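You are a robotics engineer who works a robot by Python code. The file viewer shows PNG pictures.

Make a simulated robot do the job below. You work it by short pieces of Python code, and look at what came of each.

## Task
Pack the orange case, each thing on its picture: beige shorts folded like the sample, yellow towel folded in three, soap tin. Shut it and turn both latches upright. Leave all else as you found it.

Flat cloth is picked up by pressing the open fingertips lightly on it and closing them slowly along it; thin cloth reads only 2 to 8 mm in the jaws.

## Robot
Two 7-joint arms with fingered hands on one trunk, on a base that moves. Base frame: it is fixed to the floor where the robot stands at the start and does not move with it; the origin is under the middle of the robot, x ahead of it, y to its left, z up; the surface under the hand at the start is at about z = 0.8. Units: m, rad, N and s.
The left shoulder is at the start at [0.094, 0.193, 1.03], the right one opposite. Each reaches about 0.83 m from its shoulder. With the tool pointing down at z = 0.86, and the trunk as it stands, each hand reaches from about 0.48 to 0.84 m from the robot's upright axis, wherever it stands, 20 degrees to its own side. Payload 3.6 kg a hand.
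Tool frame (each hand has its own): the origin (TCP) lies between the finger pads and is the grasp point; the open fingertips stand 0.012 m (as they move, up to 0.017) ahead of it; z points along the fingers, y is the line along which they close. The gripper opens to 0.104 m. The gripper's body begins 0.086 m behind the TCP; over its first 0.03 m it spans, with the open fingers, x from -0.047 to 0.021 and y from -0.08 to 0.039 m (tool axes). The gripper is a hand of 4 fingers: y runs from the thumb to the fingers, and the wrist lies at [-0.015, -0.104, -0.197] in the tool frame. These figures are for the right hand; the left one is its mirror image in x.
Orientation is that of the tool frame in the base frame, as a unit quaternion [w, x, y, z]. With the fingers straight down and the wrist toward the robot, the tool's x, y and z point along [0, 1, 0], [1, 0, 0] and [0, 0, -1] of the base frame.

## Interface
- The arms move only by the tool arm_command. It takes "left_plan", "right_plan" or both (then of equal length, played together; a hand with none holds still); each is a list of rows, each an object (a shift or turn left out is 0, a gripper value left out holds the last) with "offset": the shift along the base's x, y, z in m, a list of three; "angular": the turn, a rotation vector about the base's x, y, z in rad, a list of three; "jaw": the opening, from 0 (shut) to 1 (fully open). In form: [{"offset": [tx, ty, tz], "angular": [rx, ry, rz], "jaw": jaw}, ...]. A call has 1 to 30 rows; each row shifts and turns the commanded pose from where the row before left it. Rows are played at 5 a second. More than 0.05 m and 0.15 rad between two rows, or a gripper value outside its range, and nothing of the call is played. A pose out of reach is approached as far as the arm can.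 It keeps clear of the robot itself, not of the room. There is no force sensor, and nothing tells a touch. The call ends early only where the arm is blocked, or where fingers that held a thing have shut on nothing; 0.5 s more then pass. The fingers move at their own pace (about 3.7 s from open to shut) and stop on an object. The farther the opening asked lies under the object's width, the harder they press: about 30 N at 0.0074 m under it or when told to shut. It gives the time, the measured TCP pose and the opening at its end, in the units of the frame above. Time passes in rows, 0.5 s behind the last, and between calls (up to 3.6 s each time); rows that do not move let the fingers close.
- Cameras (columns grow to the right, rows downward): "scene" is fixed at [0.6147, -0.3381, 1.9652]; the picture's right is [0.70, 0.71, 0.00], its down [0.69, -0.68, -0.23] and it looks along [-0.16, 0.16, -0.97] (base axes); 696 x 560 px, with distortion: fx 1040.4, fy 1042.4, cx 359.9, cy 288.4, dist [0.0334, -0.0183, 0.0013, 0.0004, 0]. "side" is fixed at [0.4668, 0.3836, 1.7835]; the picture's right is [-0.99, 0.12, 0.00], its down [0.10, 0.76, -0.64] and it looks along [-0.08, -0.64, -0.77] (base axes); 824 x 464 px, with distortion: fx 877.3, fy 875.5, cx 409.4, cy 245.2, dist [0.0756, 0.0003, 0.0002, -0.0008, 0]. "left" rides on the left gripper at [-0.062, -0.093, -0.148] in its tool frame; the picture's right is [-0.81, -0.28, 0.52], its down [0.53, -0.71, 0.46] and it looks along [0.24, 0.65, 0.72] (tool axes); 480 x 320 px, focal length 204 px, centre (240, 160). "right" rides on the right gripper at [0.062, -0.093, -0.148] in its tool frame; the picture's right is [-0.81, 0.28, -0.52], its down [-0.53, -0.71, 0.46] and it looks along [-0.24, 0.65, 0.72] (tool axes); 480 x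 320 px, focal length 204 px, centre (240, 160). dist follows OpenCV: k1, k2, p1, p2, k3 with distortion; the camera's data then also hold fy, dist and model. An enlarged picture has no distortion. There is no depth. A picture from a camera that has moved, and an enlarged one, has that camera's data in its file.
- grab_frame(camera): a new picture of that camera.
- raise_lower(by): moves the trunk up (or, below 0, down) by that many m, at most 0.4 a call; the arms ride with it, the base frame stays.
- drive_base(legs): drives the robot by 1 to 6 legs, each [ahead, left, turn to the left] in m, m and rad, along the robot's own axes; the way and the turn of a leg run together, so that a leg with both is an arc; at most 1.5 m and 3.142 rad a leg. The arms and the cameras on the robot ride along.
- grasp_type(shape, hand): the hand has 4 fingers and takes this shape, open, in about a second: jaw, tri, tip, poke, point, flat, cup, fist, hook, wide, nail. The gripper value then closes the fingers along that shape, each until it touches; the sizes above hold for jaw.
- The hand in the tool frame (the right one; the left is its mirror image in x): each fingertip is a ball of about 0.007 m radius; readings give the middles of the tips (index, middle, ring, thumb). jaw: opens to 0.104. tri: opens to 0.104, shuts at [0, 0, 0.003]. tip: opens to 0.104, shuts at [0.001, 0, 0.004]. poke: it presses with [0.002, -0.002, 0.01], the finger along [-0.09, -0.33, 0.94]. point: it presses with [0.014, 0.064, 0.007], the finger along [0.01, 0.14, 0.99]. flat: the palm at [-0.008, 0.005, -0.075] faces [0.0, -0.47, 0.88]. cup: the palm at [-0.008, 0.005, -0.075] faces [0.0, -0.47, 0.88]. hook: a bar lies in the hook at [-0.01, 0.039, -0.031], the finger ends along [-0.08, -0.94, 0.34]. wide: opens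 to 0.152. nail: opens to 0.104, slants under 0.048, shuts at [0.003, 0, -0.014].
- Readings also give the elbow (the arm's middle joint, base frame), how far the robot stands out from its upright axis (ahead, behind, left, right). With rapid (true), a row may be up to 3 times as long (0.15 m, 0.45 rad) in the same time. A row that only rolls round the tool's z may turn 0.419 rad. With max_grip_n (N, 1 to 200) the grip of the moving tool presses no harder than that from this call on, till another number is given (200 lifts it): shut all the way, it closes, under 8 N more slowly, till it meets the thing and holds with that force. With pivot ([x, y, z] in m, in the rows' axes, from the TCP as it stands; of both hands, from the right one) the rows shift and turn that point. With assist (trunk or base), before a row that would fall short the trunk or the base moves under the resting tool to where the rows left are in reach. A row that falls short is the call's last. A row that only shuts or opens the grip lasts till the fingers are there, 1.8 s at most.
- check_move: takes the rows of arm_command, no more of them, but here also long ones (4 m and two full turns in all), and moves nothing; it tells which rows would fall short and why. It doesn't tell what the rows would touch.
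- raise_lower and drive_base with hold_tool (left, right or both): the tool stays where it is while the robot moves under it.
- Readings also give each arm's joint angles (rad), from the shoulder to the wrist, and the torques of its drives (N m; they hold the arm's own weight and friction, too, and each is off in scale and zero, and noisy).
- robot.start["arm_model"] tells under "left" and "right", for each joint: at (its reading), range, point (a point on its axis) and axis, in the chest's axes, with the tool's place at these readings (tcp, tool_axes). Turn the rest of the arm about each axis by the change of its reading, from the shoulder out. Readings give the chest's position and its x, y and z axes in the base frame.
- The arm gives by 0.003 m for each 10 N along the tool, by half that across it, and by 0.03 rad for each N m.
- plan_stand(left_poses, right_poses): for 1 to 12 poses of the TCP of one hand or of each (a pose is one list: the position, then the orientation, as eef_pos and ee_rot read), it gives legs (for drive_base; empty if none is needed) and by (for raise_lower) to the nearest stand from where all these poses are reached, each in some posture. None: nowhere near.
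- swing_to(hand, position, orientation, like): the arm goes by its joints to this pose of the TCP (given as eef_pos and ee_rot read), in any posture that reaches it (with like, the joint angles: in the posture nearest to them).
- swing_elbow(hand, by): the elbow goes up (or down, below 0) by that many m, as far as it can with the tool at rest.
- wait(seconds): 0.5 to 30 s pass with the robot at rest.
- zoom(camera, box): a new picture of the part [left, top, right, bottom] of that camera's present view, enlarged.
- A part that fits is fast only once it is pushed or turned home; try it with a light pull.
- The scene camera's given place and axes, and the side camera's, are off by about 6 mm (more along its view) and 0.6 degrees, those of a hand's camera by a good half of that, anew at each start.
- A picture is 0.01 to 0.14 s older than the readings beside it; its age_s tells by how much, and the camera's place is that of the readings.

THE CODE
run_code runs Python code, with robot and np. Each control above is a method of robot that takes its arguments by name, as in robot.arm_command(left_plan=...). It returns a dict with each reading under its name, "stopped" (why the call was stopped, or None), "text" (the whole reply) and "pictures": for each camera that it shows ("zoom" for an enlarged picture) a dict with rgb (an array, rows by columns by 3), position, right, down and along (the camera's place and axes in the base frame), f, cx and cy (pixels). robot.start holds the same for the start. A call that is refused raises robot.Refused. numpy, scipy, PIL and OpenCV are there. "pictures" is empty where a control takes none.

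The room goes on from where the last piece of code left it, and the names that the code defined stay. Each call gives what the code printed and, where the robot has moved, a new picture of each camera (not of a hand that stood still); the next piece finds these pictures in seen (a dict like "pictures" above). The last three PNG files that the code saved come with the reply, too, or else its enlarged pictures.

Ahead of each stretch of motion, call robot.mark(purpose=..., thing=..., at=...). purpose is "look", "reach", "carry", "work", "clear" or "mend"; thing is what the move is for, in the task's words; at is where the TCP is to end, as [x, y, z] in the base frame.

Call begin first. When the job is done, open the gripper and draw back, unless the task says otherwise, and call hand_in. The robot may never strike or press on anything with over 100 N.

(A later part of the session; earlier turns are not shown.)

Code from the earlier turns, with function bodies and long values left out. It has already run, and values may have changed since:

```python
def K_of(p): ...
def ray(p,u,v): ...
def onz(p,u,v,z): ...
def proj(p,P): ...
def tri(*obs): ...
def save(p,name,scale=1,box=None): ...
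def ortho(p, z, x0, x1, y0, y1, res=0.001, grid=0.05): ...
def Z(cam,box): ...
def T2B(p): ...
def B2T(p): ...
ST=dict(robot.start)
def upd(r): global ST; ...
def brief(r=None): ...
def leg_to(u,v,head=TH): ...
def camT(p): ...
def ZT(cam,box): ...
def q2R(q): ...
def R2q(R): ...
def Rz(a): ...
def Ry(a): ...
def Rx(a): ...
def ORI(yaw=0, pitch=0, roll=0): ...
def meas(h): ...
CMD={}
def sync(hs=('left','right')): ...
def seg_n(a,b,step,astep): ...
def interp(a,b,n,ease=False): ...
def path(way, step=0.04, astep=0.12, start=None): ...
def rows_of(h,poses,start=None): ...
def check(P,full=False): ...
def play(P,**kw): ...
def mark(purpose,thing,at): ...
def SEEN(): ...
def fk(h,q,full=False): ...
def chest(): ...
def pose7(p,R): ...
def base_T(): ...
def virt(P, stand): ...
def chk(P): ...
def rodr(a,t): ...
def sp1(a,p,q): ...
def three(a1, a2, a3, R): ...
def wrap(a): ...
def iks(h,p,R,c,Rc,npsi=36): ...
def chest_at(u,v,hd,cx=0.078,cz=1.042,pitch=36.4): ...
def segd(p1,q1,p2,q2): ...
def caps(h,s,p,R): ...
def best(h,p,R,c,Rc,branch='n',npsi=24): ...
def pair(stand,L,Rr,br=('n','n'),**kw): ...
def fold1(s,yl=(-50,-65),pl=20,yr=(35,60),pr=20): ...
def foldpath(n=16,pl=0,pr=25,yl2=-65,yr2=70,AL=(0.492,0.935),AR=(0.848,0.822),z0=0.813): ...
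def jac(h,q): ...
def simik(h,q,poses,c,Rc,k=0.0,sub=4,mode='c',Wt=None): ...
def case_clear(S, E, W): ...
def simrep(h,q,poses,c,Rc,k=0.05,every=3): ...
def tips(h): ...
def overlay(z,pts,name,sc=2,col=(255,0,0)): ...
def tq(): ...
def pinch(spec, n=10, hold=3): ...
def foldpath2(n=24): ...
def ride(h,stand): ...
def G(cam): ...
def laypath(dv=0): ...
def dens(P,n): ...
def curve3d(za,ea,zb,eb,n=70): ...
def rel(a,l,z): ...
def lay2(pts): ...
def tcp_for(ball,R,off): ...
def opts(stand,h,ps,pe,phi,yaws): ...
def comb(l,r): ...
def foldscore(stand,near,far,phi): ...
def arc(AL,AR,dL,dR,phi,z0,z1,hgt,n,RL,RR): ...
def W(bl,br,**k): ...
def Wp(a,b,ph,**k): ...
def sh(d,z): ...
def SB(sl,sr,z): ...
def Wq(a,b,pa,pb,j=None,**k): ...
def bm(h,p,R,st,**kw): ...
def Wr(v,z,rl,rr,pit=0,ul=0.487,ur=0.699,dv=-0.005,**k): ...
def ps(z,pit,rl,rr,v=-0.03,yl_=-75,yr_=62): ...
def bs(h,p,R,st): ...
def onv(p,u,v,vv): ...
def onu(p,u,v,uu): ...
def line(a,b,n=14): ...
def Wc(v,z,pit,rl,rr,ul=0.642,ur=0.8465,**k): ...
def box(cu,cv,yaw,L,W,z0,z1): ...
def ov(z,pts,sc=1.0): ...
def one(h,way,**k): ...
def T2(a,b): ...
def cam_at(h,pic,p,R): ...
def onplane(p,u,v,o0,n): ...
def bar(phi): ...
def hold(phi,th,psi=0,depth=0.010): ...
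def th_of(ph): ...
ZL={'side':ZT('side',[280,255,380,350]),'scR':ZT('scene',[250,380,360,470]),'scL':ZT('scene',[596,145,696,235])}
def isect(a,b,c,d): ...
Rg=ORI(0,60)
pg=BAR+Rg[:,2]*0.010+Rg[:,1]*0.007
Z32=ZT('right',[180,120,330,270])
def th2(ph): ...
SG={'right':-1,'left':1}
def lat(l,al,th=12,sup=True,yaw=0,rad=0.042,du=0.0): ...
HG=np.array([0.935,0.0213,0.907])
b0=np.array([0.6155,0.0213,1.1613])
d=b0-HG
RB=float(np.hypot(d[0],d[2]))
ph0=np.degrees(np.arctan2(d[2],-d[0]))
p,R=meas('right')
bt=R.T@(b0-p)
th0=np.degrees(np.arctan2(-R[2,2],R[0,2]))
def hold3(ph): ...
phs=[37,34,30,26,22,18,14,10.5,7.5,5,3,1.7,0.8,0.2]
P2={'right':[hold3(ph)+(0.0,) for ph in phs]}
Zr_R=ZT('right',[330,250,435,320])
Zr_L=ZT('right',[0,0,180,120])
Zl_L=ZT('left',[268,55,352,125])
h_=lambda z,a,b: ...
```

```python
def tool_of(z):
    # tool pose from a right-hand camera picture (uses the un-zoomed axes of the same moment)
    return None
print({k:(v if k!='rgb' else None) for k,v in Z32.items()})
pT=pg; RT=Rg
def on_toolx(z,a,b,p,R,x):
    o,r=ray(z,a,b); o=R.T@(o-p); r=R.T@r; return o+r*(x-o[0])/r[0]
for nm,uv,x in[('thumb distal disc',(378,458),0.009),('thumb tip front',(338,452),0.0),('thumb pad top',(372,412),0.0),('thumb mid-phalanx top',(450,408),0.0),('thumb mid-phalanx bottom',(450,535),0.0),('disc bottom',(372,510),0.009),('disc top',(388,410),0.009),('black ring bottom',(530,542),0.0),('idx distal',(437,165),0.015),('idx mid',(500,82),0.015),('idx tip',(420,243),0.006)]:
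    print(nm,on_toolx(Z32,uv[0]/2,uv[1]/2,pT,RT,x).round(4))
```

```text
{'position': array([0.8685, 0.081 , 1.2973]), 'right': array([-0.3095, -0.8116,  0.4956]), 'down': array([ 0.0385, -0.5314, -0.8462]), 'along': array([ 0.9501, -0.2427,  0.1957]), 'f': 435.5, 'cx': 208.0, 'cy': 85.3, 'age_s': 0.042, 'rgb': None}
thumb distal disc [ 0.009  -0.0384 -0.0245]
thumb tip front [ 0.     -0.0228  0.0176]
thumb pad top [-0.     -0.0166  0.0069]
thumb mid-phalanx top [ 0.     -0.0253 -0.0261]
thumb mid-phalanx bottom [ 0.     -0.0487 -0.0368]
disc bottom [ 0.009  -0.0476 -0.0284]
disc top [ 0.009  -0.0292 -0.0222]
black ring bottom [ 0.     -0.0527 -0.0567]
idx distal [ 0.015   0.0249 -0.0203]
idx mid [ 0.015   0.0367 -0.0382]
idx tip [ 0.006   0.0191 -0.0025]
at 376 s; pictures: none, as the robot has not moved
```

```python
PV={'right':np.array([0.0,-0.178,0.858]),'left':np.array([0.0,0.218,0.857])}
TT=np.array([0,-0.0219,0.0032]); JW=0.27; THL=30
def lp(l,al,gap=0.0,u=0.528,r=0.052,k=0.9,dz=0.0):
    s=SG[l]; a=np.radians(al); er=np.array([0,s*np.cos(a),np.sin(a)]); en=np.array([0,-s*np.sin(a),np.cos(a)])
    t=PV[l]+r*er-(0.012+gap)*en+np.array([u,0,dz]); R=ORI(0,90-THL)@Rz(s*al*k)
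    return t-R@TT,R
sync(['left'])
p,R=CMD['right']; zt=R[:,2]; yt=R[:,1]
pR,RR=lp('right',0,0.004,u=0.485); pL,RL=lp('left',0,0.004,u=0.485); print(pR,pL)
rel=[(p+np.array([0,0,-0.002]),R,JW),(p+np.array([0,0,-0.002])-zt*0.002,R,JW),(p+np.array([0,0,-0.002])-zt*0.007,R,JW),(p+np.array([0,0,-0.001])-zt*0.014-yt*0.002,R,JW),(p-zt*0.024-yt*0.002,R,JW),(p-zt*0.040-yt*0.002,R,JW),(p-zt*0.062,R,JW)]
PRel={'right':rel}
st={'right':rel[-1][:2],'left':CMD['left']}
PPre=path([dict(right=([0.485,-0.05,0.935],ORI(0,42),JW),left=([0.42,0.35,0.96],ORI(-5,22),JW)),
           dict(right=([0.478,-0.17,0.90],ORI(0,55),JW),left=([0.46,0.29,0.90],ORI(0,48),JW)),
           dict(right=(pR,RR,JW),left=(pL,RL,JW),step=0.025)],start=st)
turn={h:[lp(h,0,0.004)+(JW,)]+[lp(h,a)+(JW,) for a in range(0,95,10)] for h in('left','right')}
c_,Rc_=chest()
for h in('right','left'):
    _=simrep(h,np.array(ST[h+'_joint angles']),(rel if h=='right' else [])+PPre[h]+turn[h],c_,Rc_,every=4)
check({'right':rel+PPre['right']+turn['right'],'left':[CMD['left']+(JW,)]*len(rel)+PPre['left']+turn['left']})
print(len(PPre['right']))
```

```text
[ 0.4932 -0.23    0.8626] [0.4932 0.27   0.8616]
r 0 E [ 0.229 -0.256  0.99 ] W [0.351 0.006 0.993] clear 0.132 mg 0.74 [ 2.05  0.36 -1.49  1.61  0.25 -1.27  1.42]
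r 4 E [ 0.228 -0.261  0.994] W [0.337 0.006 1.015] clear 0.151 mg 0.67 [ 2.06  0.38 -1.45  1.68  0.27 -1.34  1.39]
r 8 E [ 0.212 -0.305  0.997] W [ 0.296 -0.029  1.03 ] clear 0.218 mg 0.59 [ 2.06  0.53 -1.41  1.92  0.22 -1.42  1.39]
r 12 E [ 0.147 -0.39   0.969] W [ 0.265 -0.125  0.97 ] clear 0.224 mg 0.39 [ 1.9   0.86 -1.43  2.13 -0.13 -1.25  1.52]
r 16 E [ 0.078 -0.437  0.952] W [ 0.265 -0.225  0.89 ] clear 0.215 mg 0.49 [ 1.67  1.1  -1.42  2.02 -0.6  -0.98  1.86]
r 20 E [ 0.09  -0.429  0.952] W [ 0.315 -0.259  0.887] clear 0.037 mg 0.72 [ 1.7   1.05 -1.39  1.79 -0.72 -0.72  1.88]
r 24 E [ 0.088 -0.44   0.998] W [ 0.331 -0.29   0.949] clear 0.099 mg 0.74 [ 1.98  1.12 -1.55  1.77 -0.65 -0.25  1.45]
r 28 E [ 0.117 -0.417  1.091] W [ 0.355 -0.274  1.012] clear 0.157 mg 0.38 [ 2.59  0.98 -2.17  1.71 -0.52  0.04  1.14]
right min clear 0.021 min margin 0.38
l 0 E [0.021 0.513 1.051] W [0.265 0.419 1.176] clear 0.336 mg 0.68 [ 2.29  1.36 -1.2   1.81  1.47 -1.3   0.31]
l 4 E [0.005 0.518 1.03 ] W [0.245 0.362 1.069] clear 0.281 mg 0.41 [ 2.04  1.42 -1.27  2.1   0.82 -0.82  0.89]
l 8 E [0.046 0.498 0.97 ] W [0.251 0.298 0.926] clear 0.230 mg 0.41 [ 1.64  1.23 -1.29  2.11 -0.37 -0.87  1.72]
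l 12 E [0.09  0.461 0.927] W [0.313 0.285 0.874] clear 0.024 mg 0.72 [ 1.56  1.   -1.25  1.79 -0.69 -0.81  1.9 ]
l 16 E [0.084 0.48  0.975] W [0.326 0.326 0.931] clear 0.081 mg 0.73 [ 1.8   1.11 -1.38  1.78 -0.66 -0.34  1.5 ]
l 20 E [0.109 0.469 1.066] W [0.349 0.322 0.997] clear 0.147 mg 0.51 [ 2.46  1.04 -2.03  1.73 -0.42 -0.03  1.07]
l 21 E [0.118 0.458 1.092] W [0.355 0.314 1.011] clear 0.157 mg 0.37 [ 2.59  0.98 -2.18  1.72 -0.43  0.03  1.05]
left min clear 0.020 min margin 0.34
every row is in reach
left fingertips at the last pose, as now bent (base frame): [[0.554, 0.089, 0.909], [0.563, 0.09, 0.924], [0.568, 0.092, 0.94], [0.561, 0.132, 0.909]]
right fingertips at the last pose, as now bent (base frame): [[0.487, -0.257, 0.906], [0.496, -0.261, 0.922], [0.5, -0.265, 0.937], [0.486, -0.263, 0.915]]
11
at 376 s; pictures: scene, side
```

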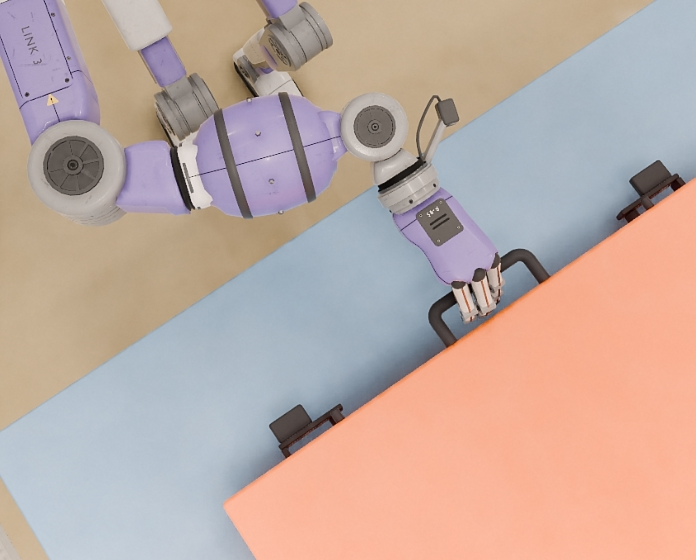

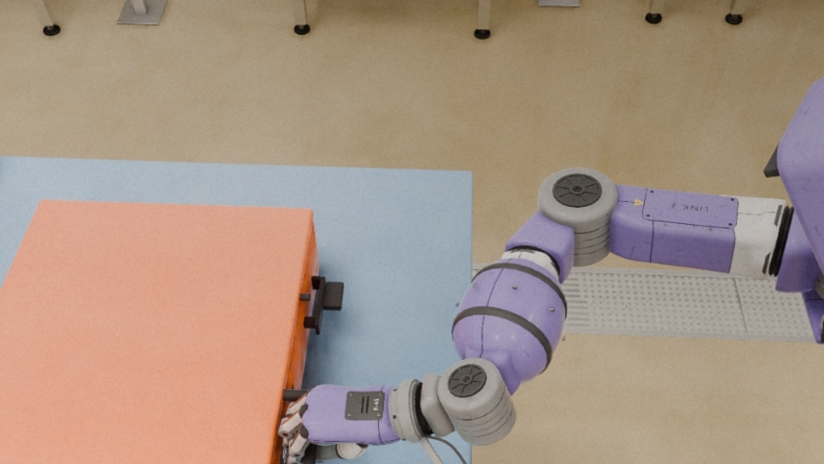

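```python
mark('clear','lid of the orange case',rel[-1][0])
r=play(PRel)
if not r.get('stopped'):
    mark('reach','both latches',pR)
    r=play(PPre)
print(brief()); tq()
S37={'right':G('right'),'left':G('left')}
Z37r=ZT('right',[150,130,300,280]); Z37l=ZT('left',[180,130,330,280])
save(Z37r,'a.png',2); save(Z37l,'b.png',2)
```

```text
err {'right': (array([-0.0013, -0.0008, -0.0003]), 0.005)} w {'right': 0.0277} t 377.7
["right joints allow a turn about the tool's z of: [2.269, -2.793]"]
err {'left': (array([-0.0002,  0.0001, -0.0001]), 0.006), 'right': (array([-0.0006,  0.0005,  0.    ]), 0.007)} w {'left': 0.0294, 'right': 0.0274} t 381.0
["left joints allow a turn about the tool's z of: [5.236, -2.443]", "right joints allow a turn about the tool's z of: [2.443, -5.236]"]
stopped None t 381.0 base [-0.1592, 0.0507, -0.179] trunk [-0.26, 0.276]
left T [0.493  0.2701 0.8615] q [0.382, 0.666, 0.556, 0.319] w 0.0294 j [1.574, 1.11, -1.346, 1.963, -0.705, -0.92, 1.932]
right T [ 0.4926 -0.2295  0.8626] q [0.381, 0.667, 0.554, 0.321] w 0.0274 j [1.759, 1.119, -1.571, 1.963, -0.702, -0.972, 2.021]
None
tqL [11.77, 5.22, 6.56, 1.97, -0.78, -0.34, 0.03] tqR [11.4, 2.81, 7.78, 1.19, -0.8, -0.59, 0.16]
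tipsL [[-0.0061, 0.0209, 0.0038], [0.0114, 0.0203, 0.0042], [0.0273, 0.0216, -0.0002], [0.0003, -0.0219, 0.0032]]
tipsR [[0.0053, 0.021, 0.004], [-0.0107, 0.021, 0.0036], [-0.0274, 0.0216, -0.0004], [0.0003, -0.0222, 0.0031]]
at 381 s; pictures: scene, right, left, side, a.png, b.png
```

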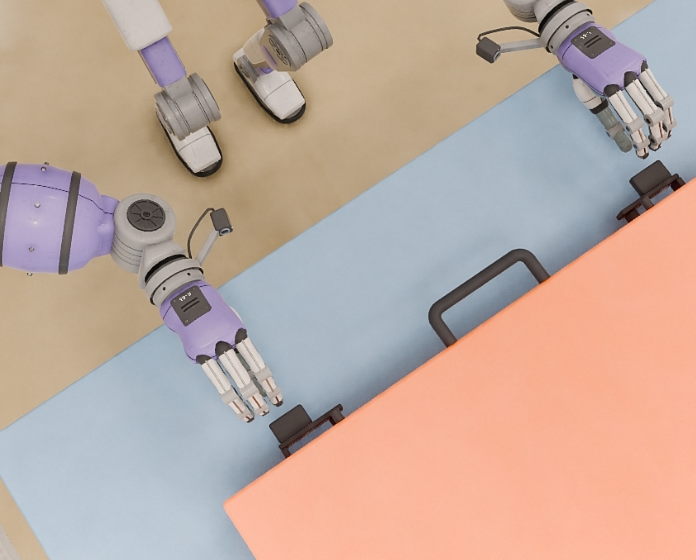

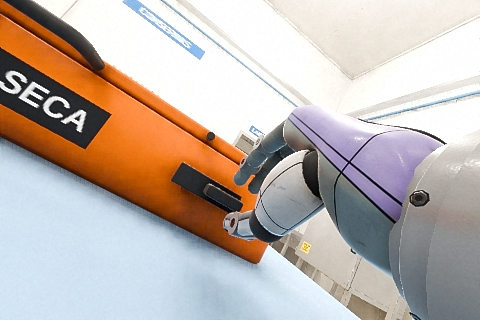

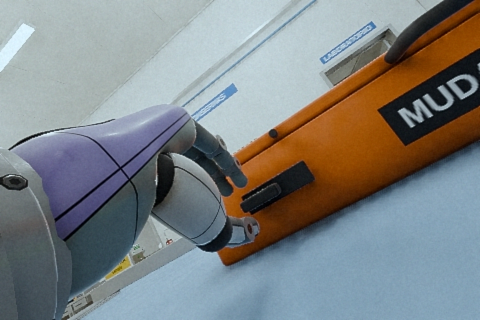

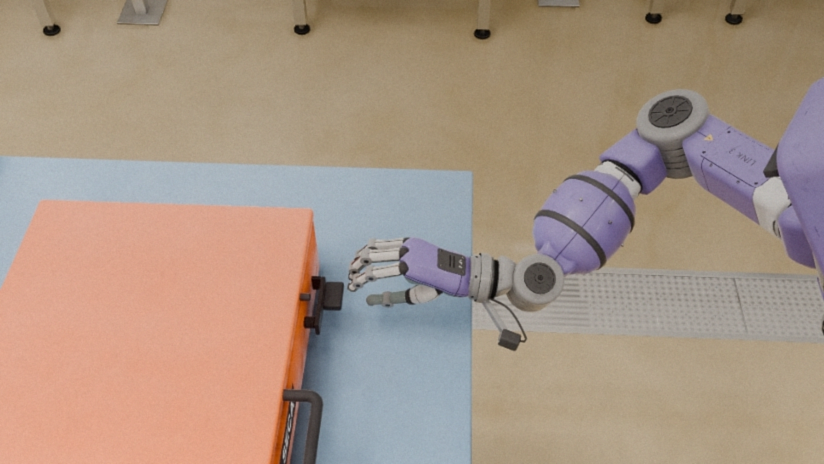

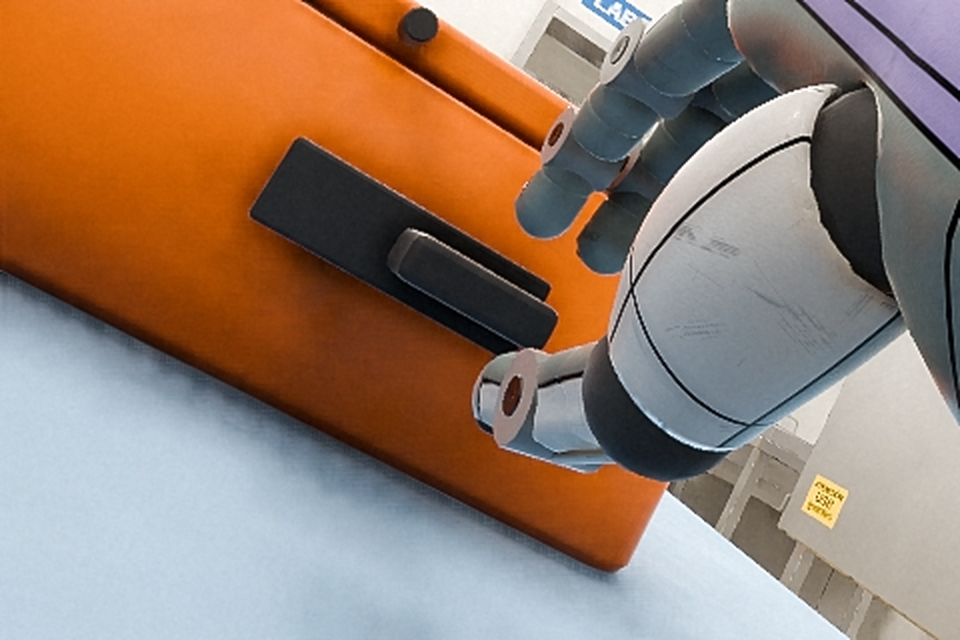

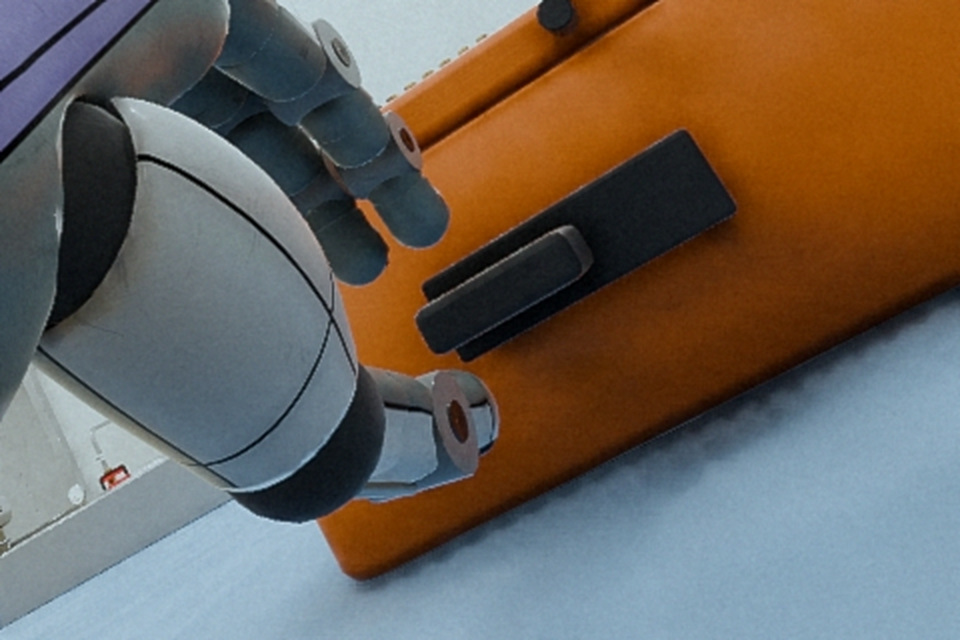

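```python
def U(z,a,b,u): return onu(z,a/2,b/2,u).round(4)
print('RIGHT')
for nm,uv,u in[('bar in top',(301,136),0.542),('bar in bot',(248,215),0.542),('bar far top',(552,285),0.542),('tab in top',(420,235),0.519),('tab in bot',(395,275),0.519),('tab far top',(560,312),0.519),('tab far bot',(538,352),0.519),('peg',(421,24),0.553),('rim',(420,76),0.565),('case bottom',(400,470),0.565),('thumb top',(520,352),0.462),('thumb tip',(495,395),0.485),('idx tip',(545,208),0.5065)]:
    print(nm,U(Z37r,*uv,u))
print('LEFT')
for nm,uv,u in[('bar in top',(683,127),0.542),('bar in bot',(738,211),0.542),('bar far top',(420,286),0.542),('bar far bot',(464,363),0.542),('tab in top',(562,228),0.519),('tab in bot',(587,272),0.519),('tab far top',(413,315),0.519),('tab far bot',(436,356),0.519),('peg',(553,14),0.553),('rim',(540,76),0.565),('case bottom',(650,440),0.565),('thumb top',(450,372),0.462),('thumb tip',(475,415),0.485),('idx tip',(418,217),0.5065)]:
    print(nm,U(Z37l,*uv,u))
print(tips('right'),tips('left'))
Zs=ZT('side',[285,235,445,345]); save(Zs,'a.png',1.3)
Zr=ZT('right',[185,115,260,165]); save(Zr,'b.png',1.5)
Zc=ZT('scene',[590,110,696,235]); save(Zc,'c.png',1.3)
```

```text
RIGHT
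bar in top [ 0.542  -0.1724  0.867 ]
bar in bot [ 0.542  -0.1719  0.8441]
bar far top [ 0.542  -0.2492  0.867 ]
tab in top [ 0.519  -0.2065  0.8604]
tab in bot [ 0.519  -0.2063  0.8498]
tab far top [ 0.519  -0.246   0.8614]
tab far bot [ 0.519  -0.2459  0.8506]
peg [ 0.553  -0.1835  0.91  ]
rim [ 0.565  -0.1919  0.8998]
case bottom [ 0.565  -0.2448  0.8025]
thumb top [ 0.462  -0.2208  0.8509]
thumb tip [ 0.485  -0.2291  0.8404]
idx tip [ 0.5065 -0.2258  0.8795]
LEFT
bar in top [0.542  0.2056 0.8645]
bar in bot [0.542  0.2058 0.8406]
bar far top [0.542  0.2853 0.8645]
bar far bot [0.542  0.2853 0.8415]
tab in top [0.519  0.2405 0.8582]
tab in bot [0.519  0.2409 0.847 ]
tab far top [0.519  0.2824 0.8586]
tab far bot [0.519  0.2825 0.8476]
peg [0.553  0.2177 0.9088]
rim [0.565  0.2307 0.8985]
case bottom [0.565  0.258  0.7982]
thumb top [0.462  0.2602 0.8466]
thumb tip [0.485  0.2686 0.8357]
idx tip [0.5065 0.2651 0.8766]
[[ 0.5066 -0.2243  0.8788]
 [ 0.5062 -0.2403  0.8789]
 [ 0.5031 -0.2571  0.8813]
 [ 0.4841 -0.2291  0.8419]] [[0.5068 0.264  0.8776]
 [0.5068 0.2815 0.8769]
 [0.5037 0.2974 0.8803]
 [0.4847 0.2704 0.841 ]]
at 381 s; pictures: a.png, b.png, c.png
```

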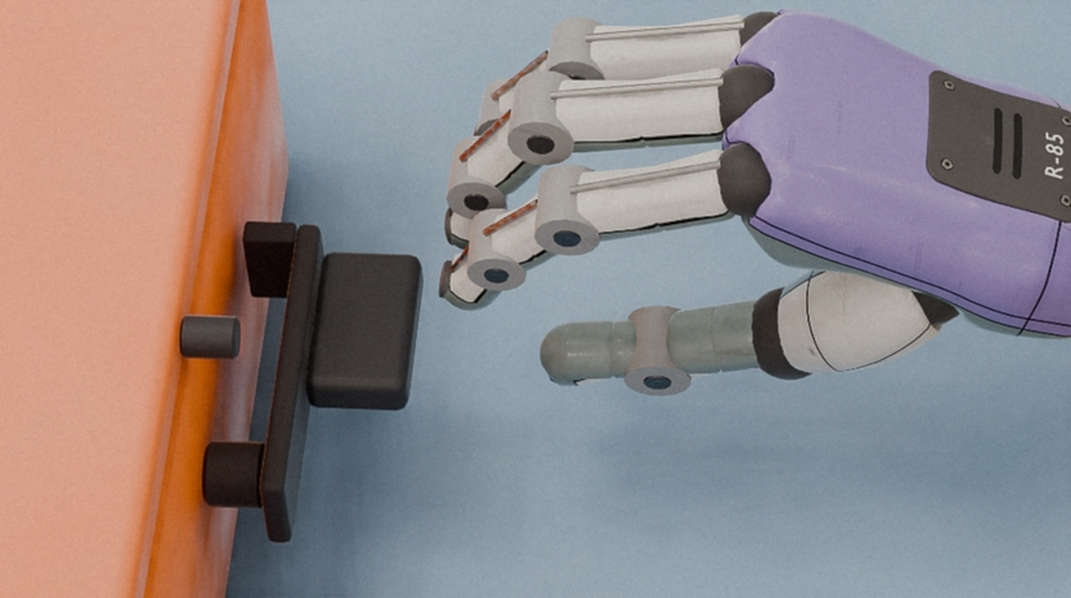

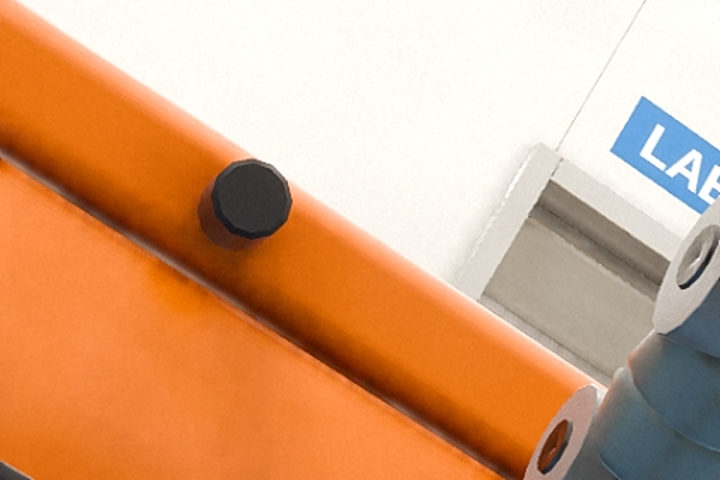

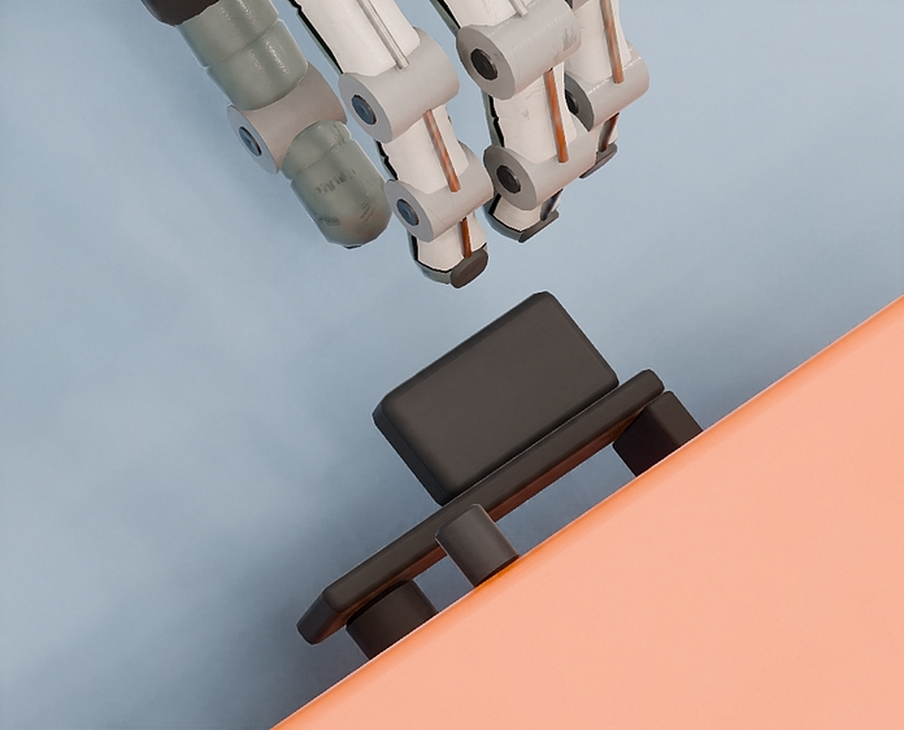

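```python
k_=1.3
print('R thumb',onz(Zs,570/k_,353/k_,0.842),'tab front',onz(Zs,417/k_,330/k_,0.858),'bar face',onz(Zs,312/k_,330/k_,0.862),'peg end',onz(Zs,236/k_,337/k_,0.91),'lid edge',onz(Zs,186/k_,337/k_,0.91))
print('L thumb',onz(Zc,351/k_,209/k_,0.841),'idx',onz(Zc,452/k_,250/k_,0.8776),'tab front',onz(Zc,460/k_,348/k_,0.859),'bar face',onz(Zc,535/k_,443/k_,0.866),'peg end',onz(Zc,458/k_,520/k_,0.912),'lid edge',onz(Zc,600/k_,503/k_,0.914))
```

```text
R thumb [ 0.4792 -0.2304  0.842 ] tab front [ 0.5152 -0.2236  0.858 ] bar face [ 0.5399 -0.2192  0.862 ] peg end [ 0.5492 -0.1809  0.91  ] lid edge [ 0.5606 -0.1802  0.91  ]
L thumb [0.4802 0.271  0.841 ] idx [0.5035 0.2657 0.8776] tab front [0.5173 0.2631 0.859 ] bar face [0.5413 0.2601 0.866 ] peg end [0.5502 0.2193 0.912 ] lid edge [0.5623 0.2417 0.914 ]
at 381 s; pictures: none, as the robot has not moved
```

```python
PV={'right':np.array([0.0,-0.183,0.856]),'left':np.array([0.0,0.218,0.856])}
def lq(h,al,gap=0.0):
    return lp(h,al,gap+0.0005,u=float(np.interp(al,[0,20,45,90],[0.530,0.530,0.528,0.529])),r=0.051,k=0.88)+(JW,)
PI={h:[lp(h,0,0.004,u=u_,r=0.051)+(JW,) for u_ in(0.50,0.515,0.525,0.530)] for h in('left','right')}
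mark('reach','both latches',PI['right'][-1][0])
r=play(PI); tq()
PT1={h:[lq(h,a) for a in(0,3,7,11,15)] for h in('left','right')}
mark('work','both latches',PT1['right'][-1][0])
r=play(PT1); tq()
Z38r=ZT('right',[150,130,300,280]); Z38l=ZT('left',[180,130,330,280])
save(Z38r,'a.png',2); save(Z38l,'b.png',2)
```

```text
err {'left': (array([0.0002, 0.0001, 0.0002]), 0.006), 'right': (array([-0.0015, -0.0004, -0.0002]), 0.007)} w {'left': 0.0294, 'right': 0.0274} t 382.9
["left joints allow a turn about the tool's z of: [5.236, -4.189]", "right joints allow a turn about the tool's z of: [5.236, -0.873]"]
tqL [12.77, 4.72, 6.46, 1.98, -0.75, -0.33, 0.03] tqR [12.8, 3.19, 7.87, 1.23, -0.66, -0.61, 0.08]
tipsL [[-0.0061, 0.0209, 0.0038], [0.0114, 0.0203, 0.0042], [0.0273, 0.0216, -0.0002], [0.0003, -0.0219, 0.0032]]
tipsR [[0.0053, 0.021, 0.004], [-0.0107, 0.021, 0.0036], [-0.0274, 0.0216, -0.0004], [0.0003, -0.0222, 0.0031]]
err {'left': (array([ 0.0003,  0.    , -0.0008]), 0.004), 'right': (array([-0.001 , -0.0003, -0.0012]), 0.004)} w {'left': 0.0294, 'right': 0.0284} t 384.5
["left joints allow a turn about the tool's z of: [5.061, -4.363]", "right joints allow a turn about the tool's z of: [4.363, -0.698]"]
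tqL [13.97, 3.69, 7.86, 1.61, -0.67, -0.5, 0.09] tqR [14.42, 2.1, 8.4, 0.98, -0.56, -0.83, 0.12]
tipsL [[-0.0061, 0.0209, 0.0038], [0.0114, 0.0203, 0.0042], [0.0273, 0.0216, -0.0002], [0.0003, -0.0219, 0.0032]]
tipsR [[0.0053, 0.021, 0.004], [-0.0107, 0.021, 0.0036], [-0.0274, 0.0216, -0.0004], [0.0003, -0.0222, 0.0031]]
at 385 s; pictures: scene, right, left, side, a.png, b.png
```

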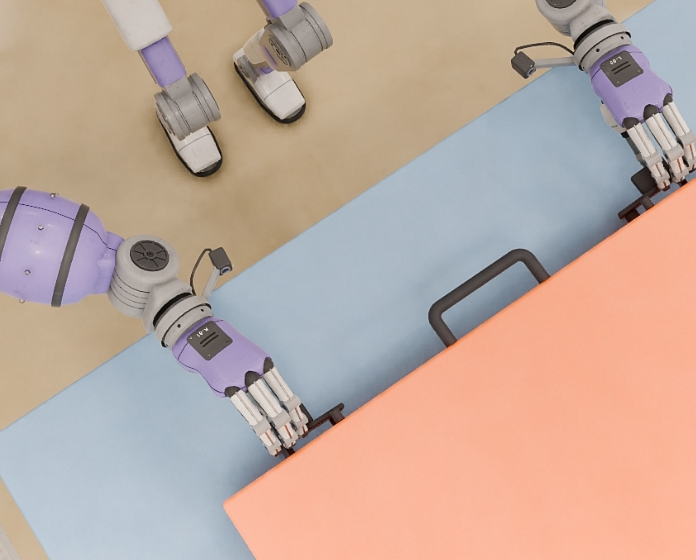

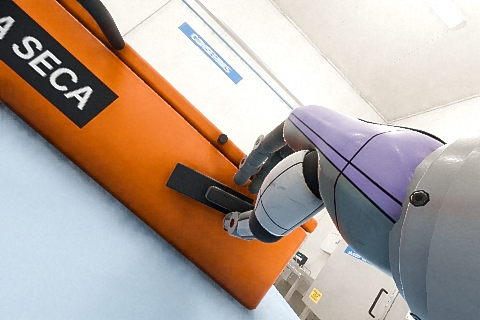

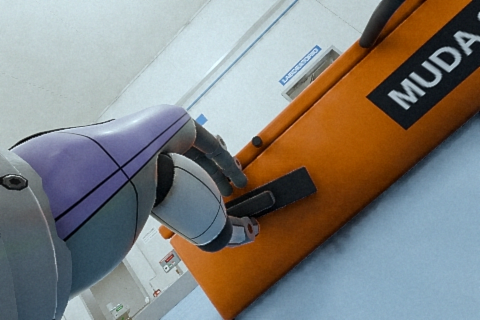

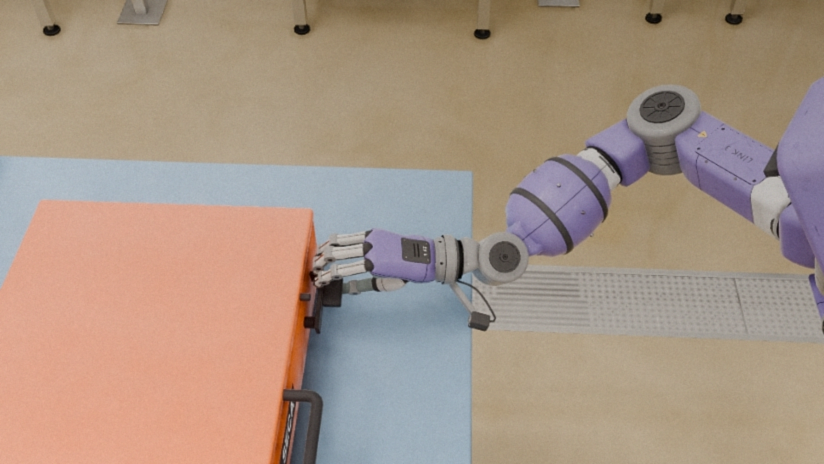

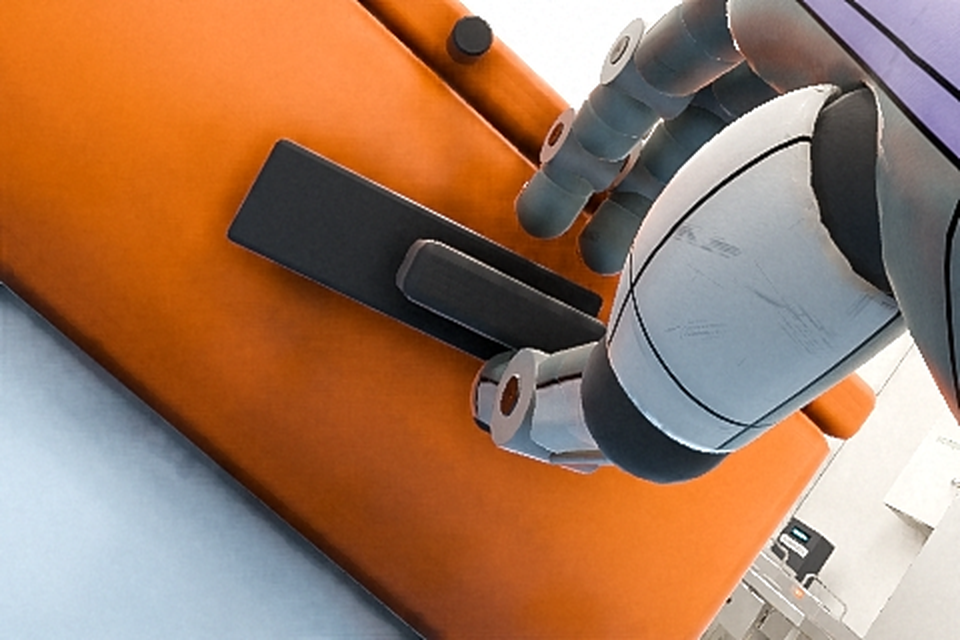

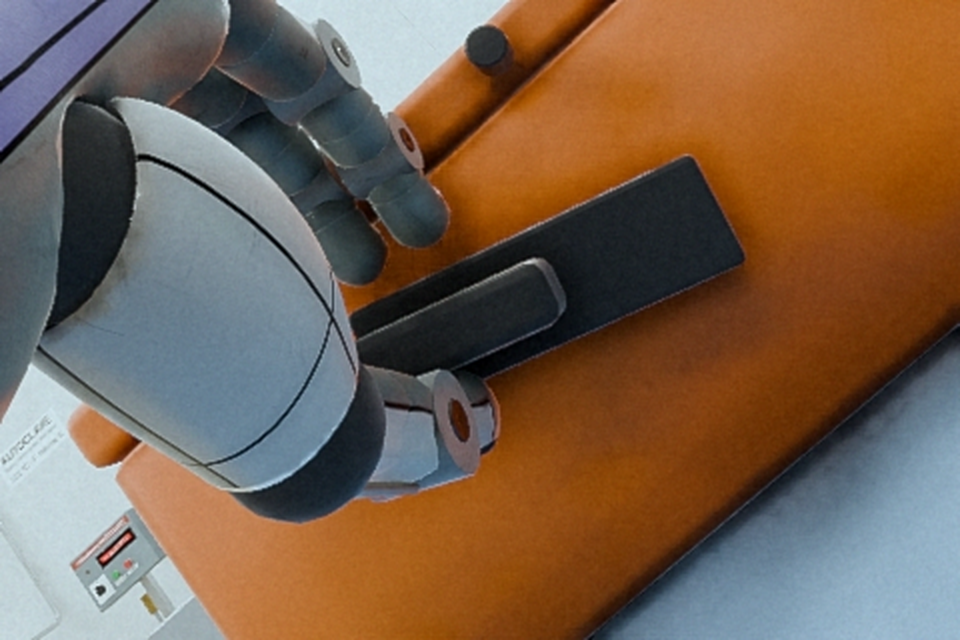

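```python
def ang(z,a,b,s,u=0.545):
    A_=onu(z,a[0]/2,a[1]/2,u);B_=onu(z,b[0]/2,b[1]/2,u); d=B_-A_; return round(float(np.degrees(np.arctan2(d[2],s*d[1]))),1)
aR=ang(Z38r,(285,138),(598,293),-1); aL=ang(Z38l,(688,154),(352,313),1); print(aR,aL)
print('baseline',ang(Z37r,(303,136),(550,284),-1),ang(Z37l,(681,127),(422,285),1))
off={'right':aR-15,'left':aL-15}
PT2={h:[lq(h,a) for a in(20,27,34,41,48,55,61,67,72,76,79)] for h in('left','right')}
mark('work','both latches',PT2['right'][-1][0])
r=play(PT2); tq()
Z39r=ZT('right',[140,120,320,280]); Z39l=ZT('left',[160,120,340,280])
save(Z39r,'a.png',2); save(Z39l,'b.png',2)
```

```text
15.6 17.0
baseline -0.2 -0.2
err {'left': (array([-0.0001, -0.0002,  0.0002]), 0.002), 'right': (array([-0.0012, -0.0009, -0.0008]), 0.005)} w {'left': 0.0281, 'right': 0.0281} t 387.3
["left joints allow a turn about the tool's z of: [4.189, -4.712]", "right joints allow a turn about the tool's z of: [3.491, -4.189]"]
tqL [13.31, -1.63, 7.64, -0.24, 0.03, -0.38, 0.12] tqR [14.3, -2.61, 7.96, -0.39, 0.12, -0.67, 0.21]
tipsL [[-0.0061, 0.0209, 0.0038], [0.0114, 0.0203, 0.0042], [0.0273, 0.0216, -0.0002], [0.0003, -0.0208, 0.0028]]
tipsR [[0.0053, 0.021, 0.004], [-0.0107, 0.021, 0.0036], [-0.0274, 0.0216, -0.0004], [0.0003, -0.0222, 0.0031]]
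at 387 s; pictures: scene, right, left, side, a.png, b.png
```

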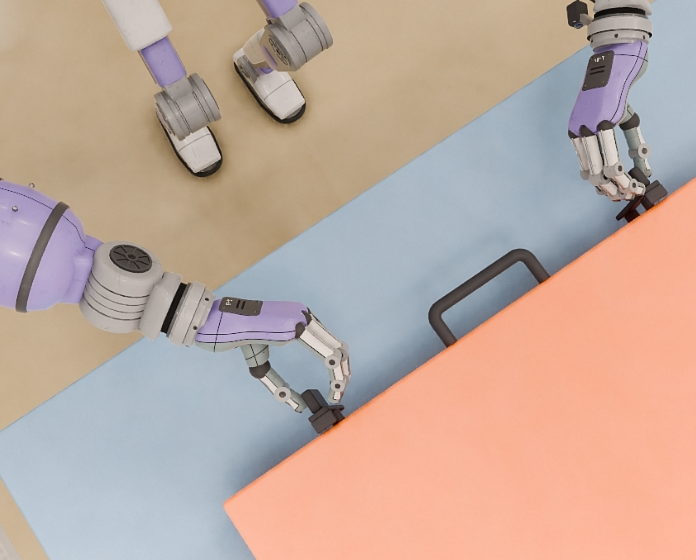

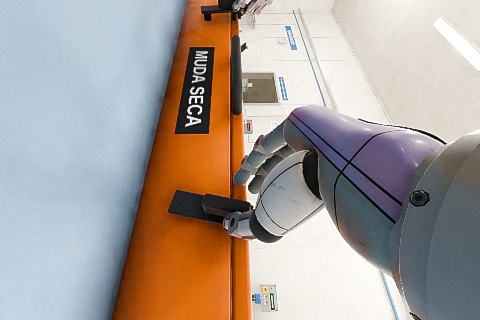

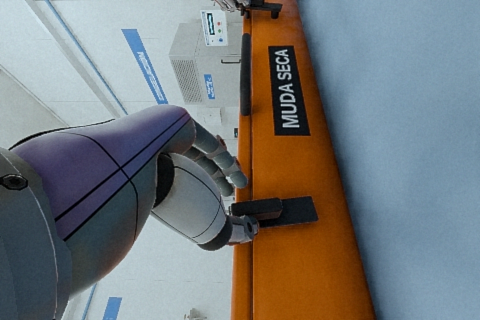

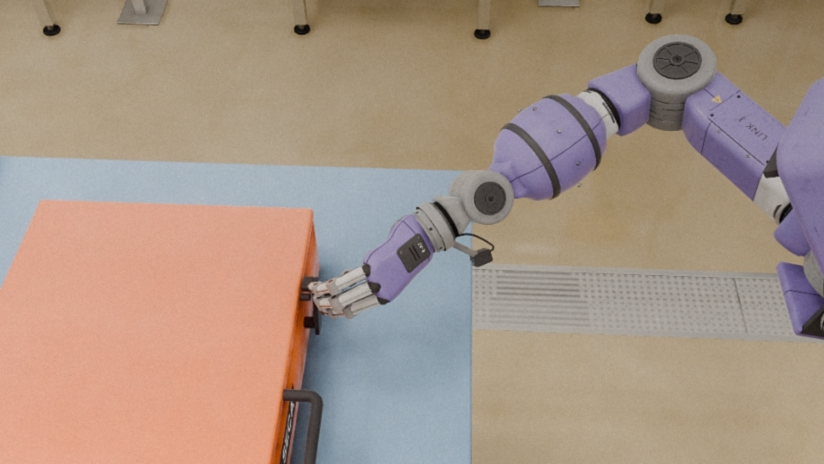

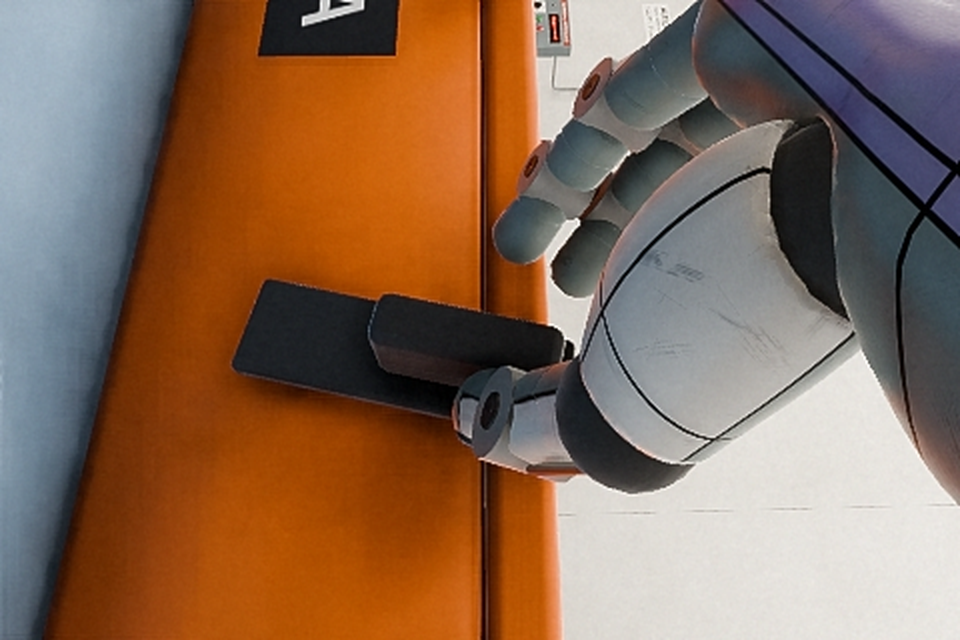

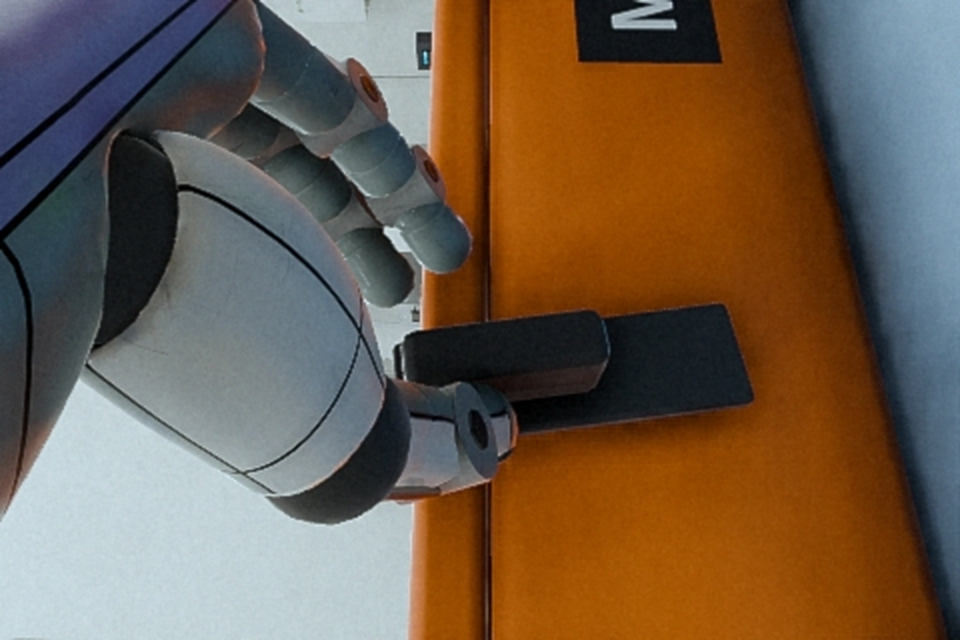

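```python
aR=[ang(Z39r,(236,371),(450,418),-1),ang(Z39r,(268,279),(375,299),-1),ang(Z39r,(386,294),(555,325),-1,0.521)]
aL=[ang(Z39l,(750,403),(520,433),1),ang(Z39l,(720,304),(605,318),1),ang(Z39l,(592,310),(410,334),1,0.521)]
print(aR,aL)
print('seam',ang(Z39r,(484,20),(487,620),-1,0.566),ang(Z39l,(489,20),(489,620),1,0.566))
```

```text
[76.7, 77.9, 78.1] [81.7, 81.9, 81.3]
seam 0.0 0.4
at 387 s; pictures: none, as the robot has not moved
```

```python
PT3={'right':[lq('right',a) for a in(83,87,90,91.7)],'left':[lq('left',a) for a in(82,84.5,86.5,87.8)]}
mark('work','both latches',PT3['right'][-1][0])
r=play(PT3); tq()
Z40r=ZT('right',[140,120,320,280]); Z40l=ZT('left',[160,120,340,280])
save(Z40r,'a.png',2); save(Z40l,'b.png',2)
```

```text
err {'right': (array([-0.0007, -0.0016, -0.0009]), 0.006), 'left': (array([ 0.0003,  0.0011, -0.0004]), 0.003)} w {'right': 0.0304, 'left': 0.0304} t 388.6
["left joints allow a turn about the tool's z of: [4.189, -4.887]", "right joints allow a turn about the tool's z of: [3.665, -4.014]"]
tqL [14.52, -4.0, 7.79, -0.31, 0.09, -0.26, 0.17] tqR [14.65, -4.12, 8.4, -0.33, 0.21, -0.59, 0.19]
tipsL [[-0.0061, 0.0209, 0.0038], [0.0114, 0.0203, 0.0042], [0.0273, 0.0216, -0.0002], [-0.0001, -0.0242, 0.0032]]
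tipsR [[0.0053, 0.021, 0.004], [-0.0107, 0.021, 0.0036], [-0.0274, 0.0216, -0.0004], [0.0002, -0.024, 0.002]]
at 389 s; pictures: scene, right, left, side, a.png, b.png
```

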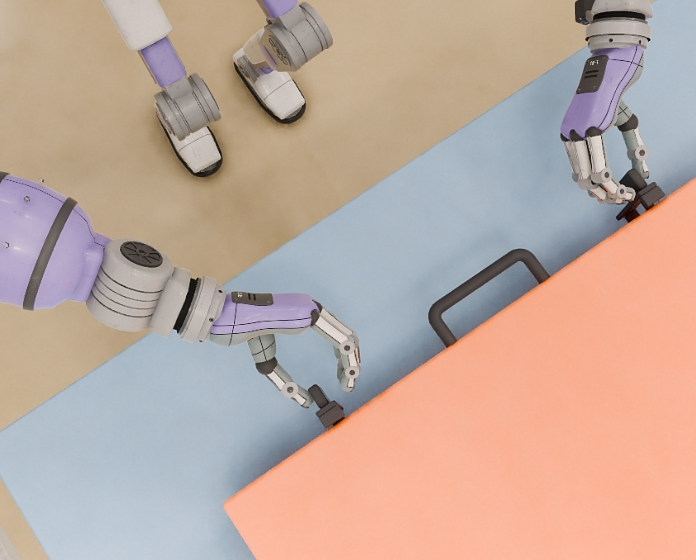

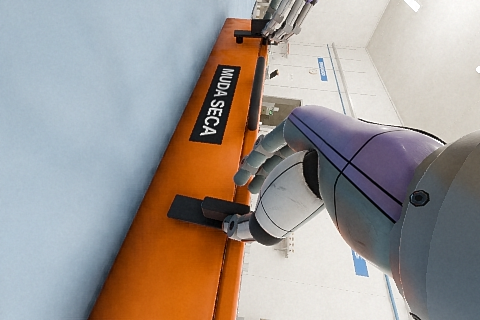

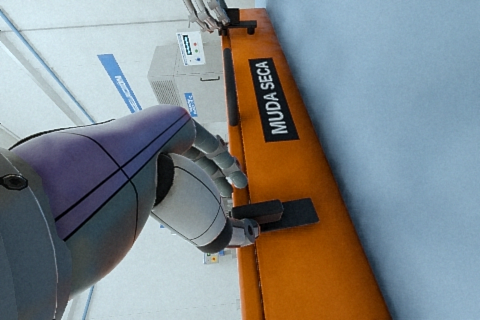

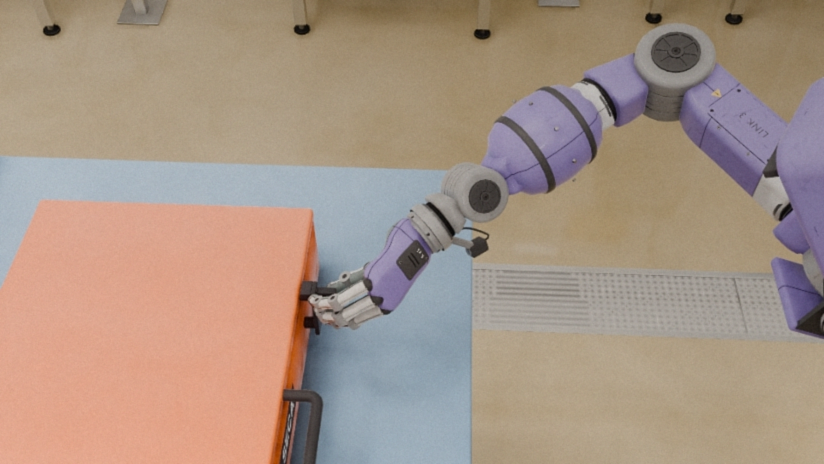

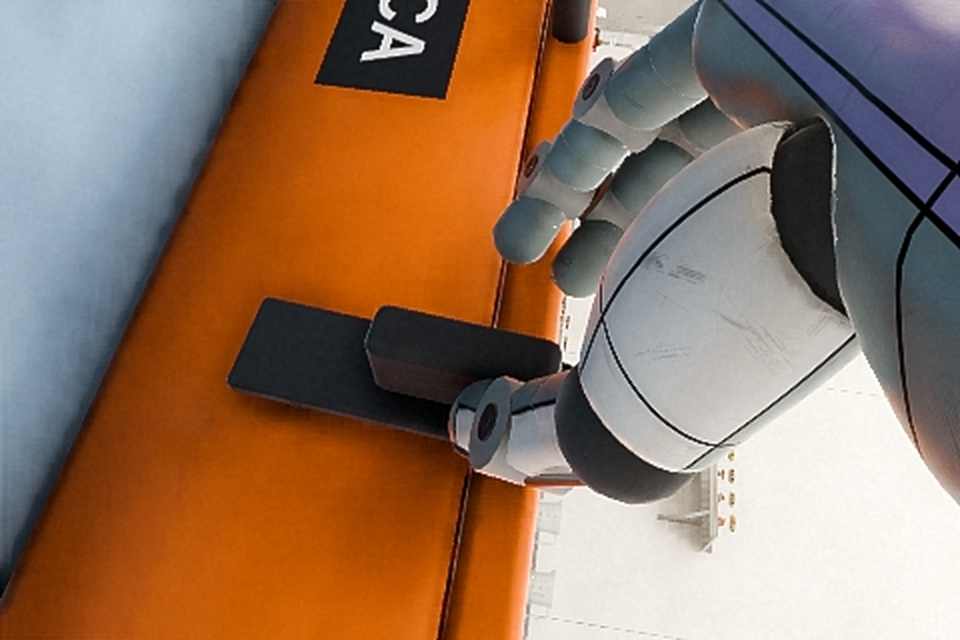

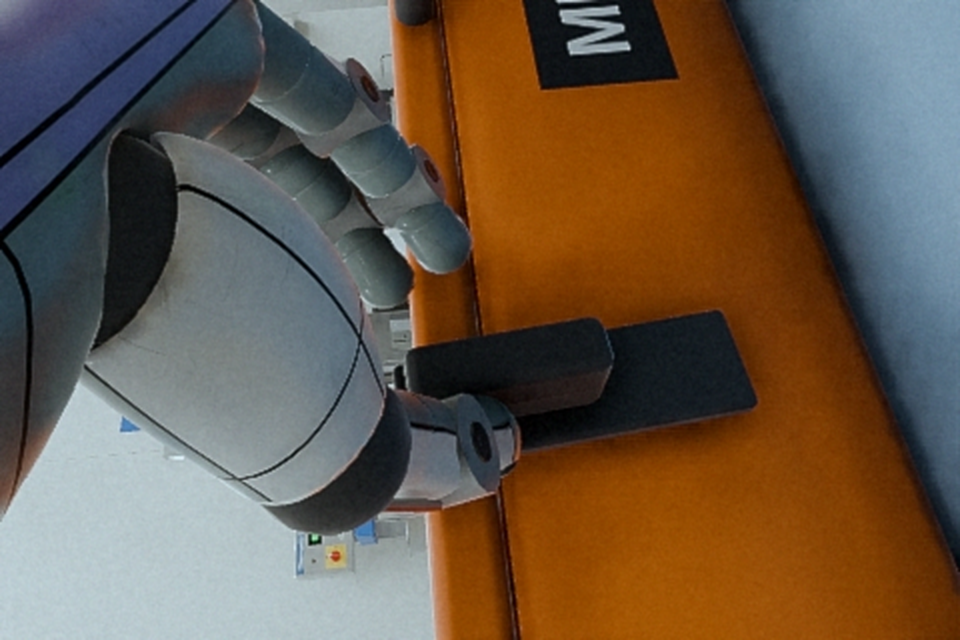

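```python
aR=[ang(Z40r,(231,388),(445,438),-1),ang(Z40r,(268,297),(372,319),-1),ang(Z40r,(385,306),(553,340),-1,0.521)]
aL=[ang(Z40l,(755,408),(525,450),1),ang(Z40l,(716,310),(608,329),1),ang(Z40l,(593,318),(412,349),1,0.521)]
print(aR,aL)
print('seam',ang(Z40r,(548,20),(444,620),-1,0.566),ang(Z40l,(441,20),(516,620),1,0.566))
a=ZT('right',[225,10,300,60]); b=ZT('left',[195,0,270,50]); save(a,'a.png',2); save(b,'b.png',2)
c=ZT('scene',[285,365,375,440]); save(c,'c.png',1.2)
```

```text
[85.4, 85.8, 86.2] [85.6, 85.3, 85.5]
seam -0.2 0.2
at 389 s; pictures: a.png, b.png, c.png
```

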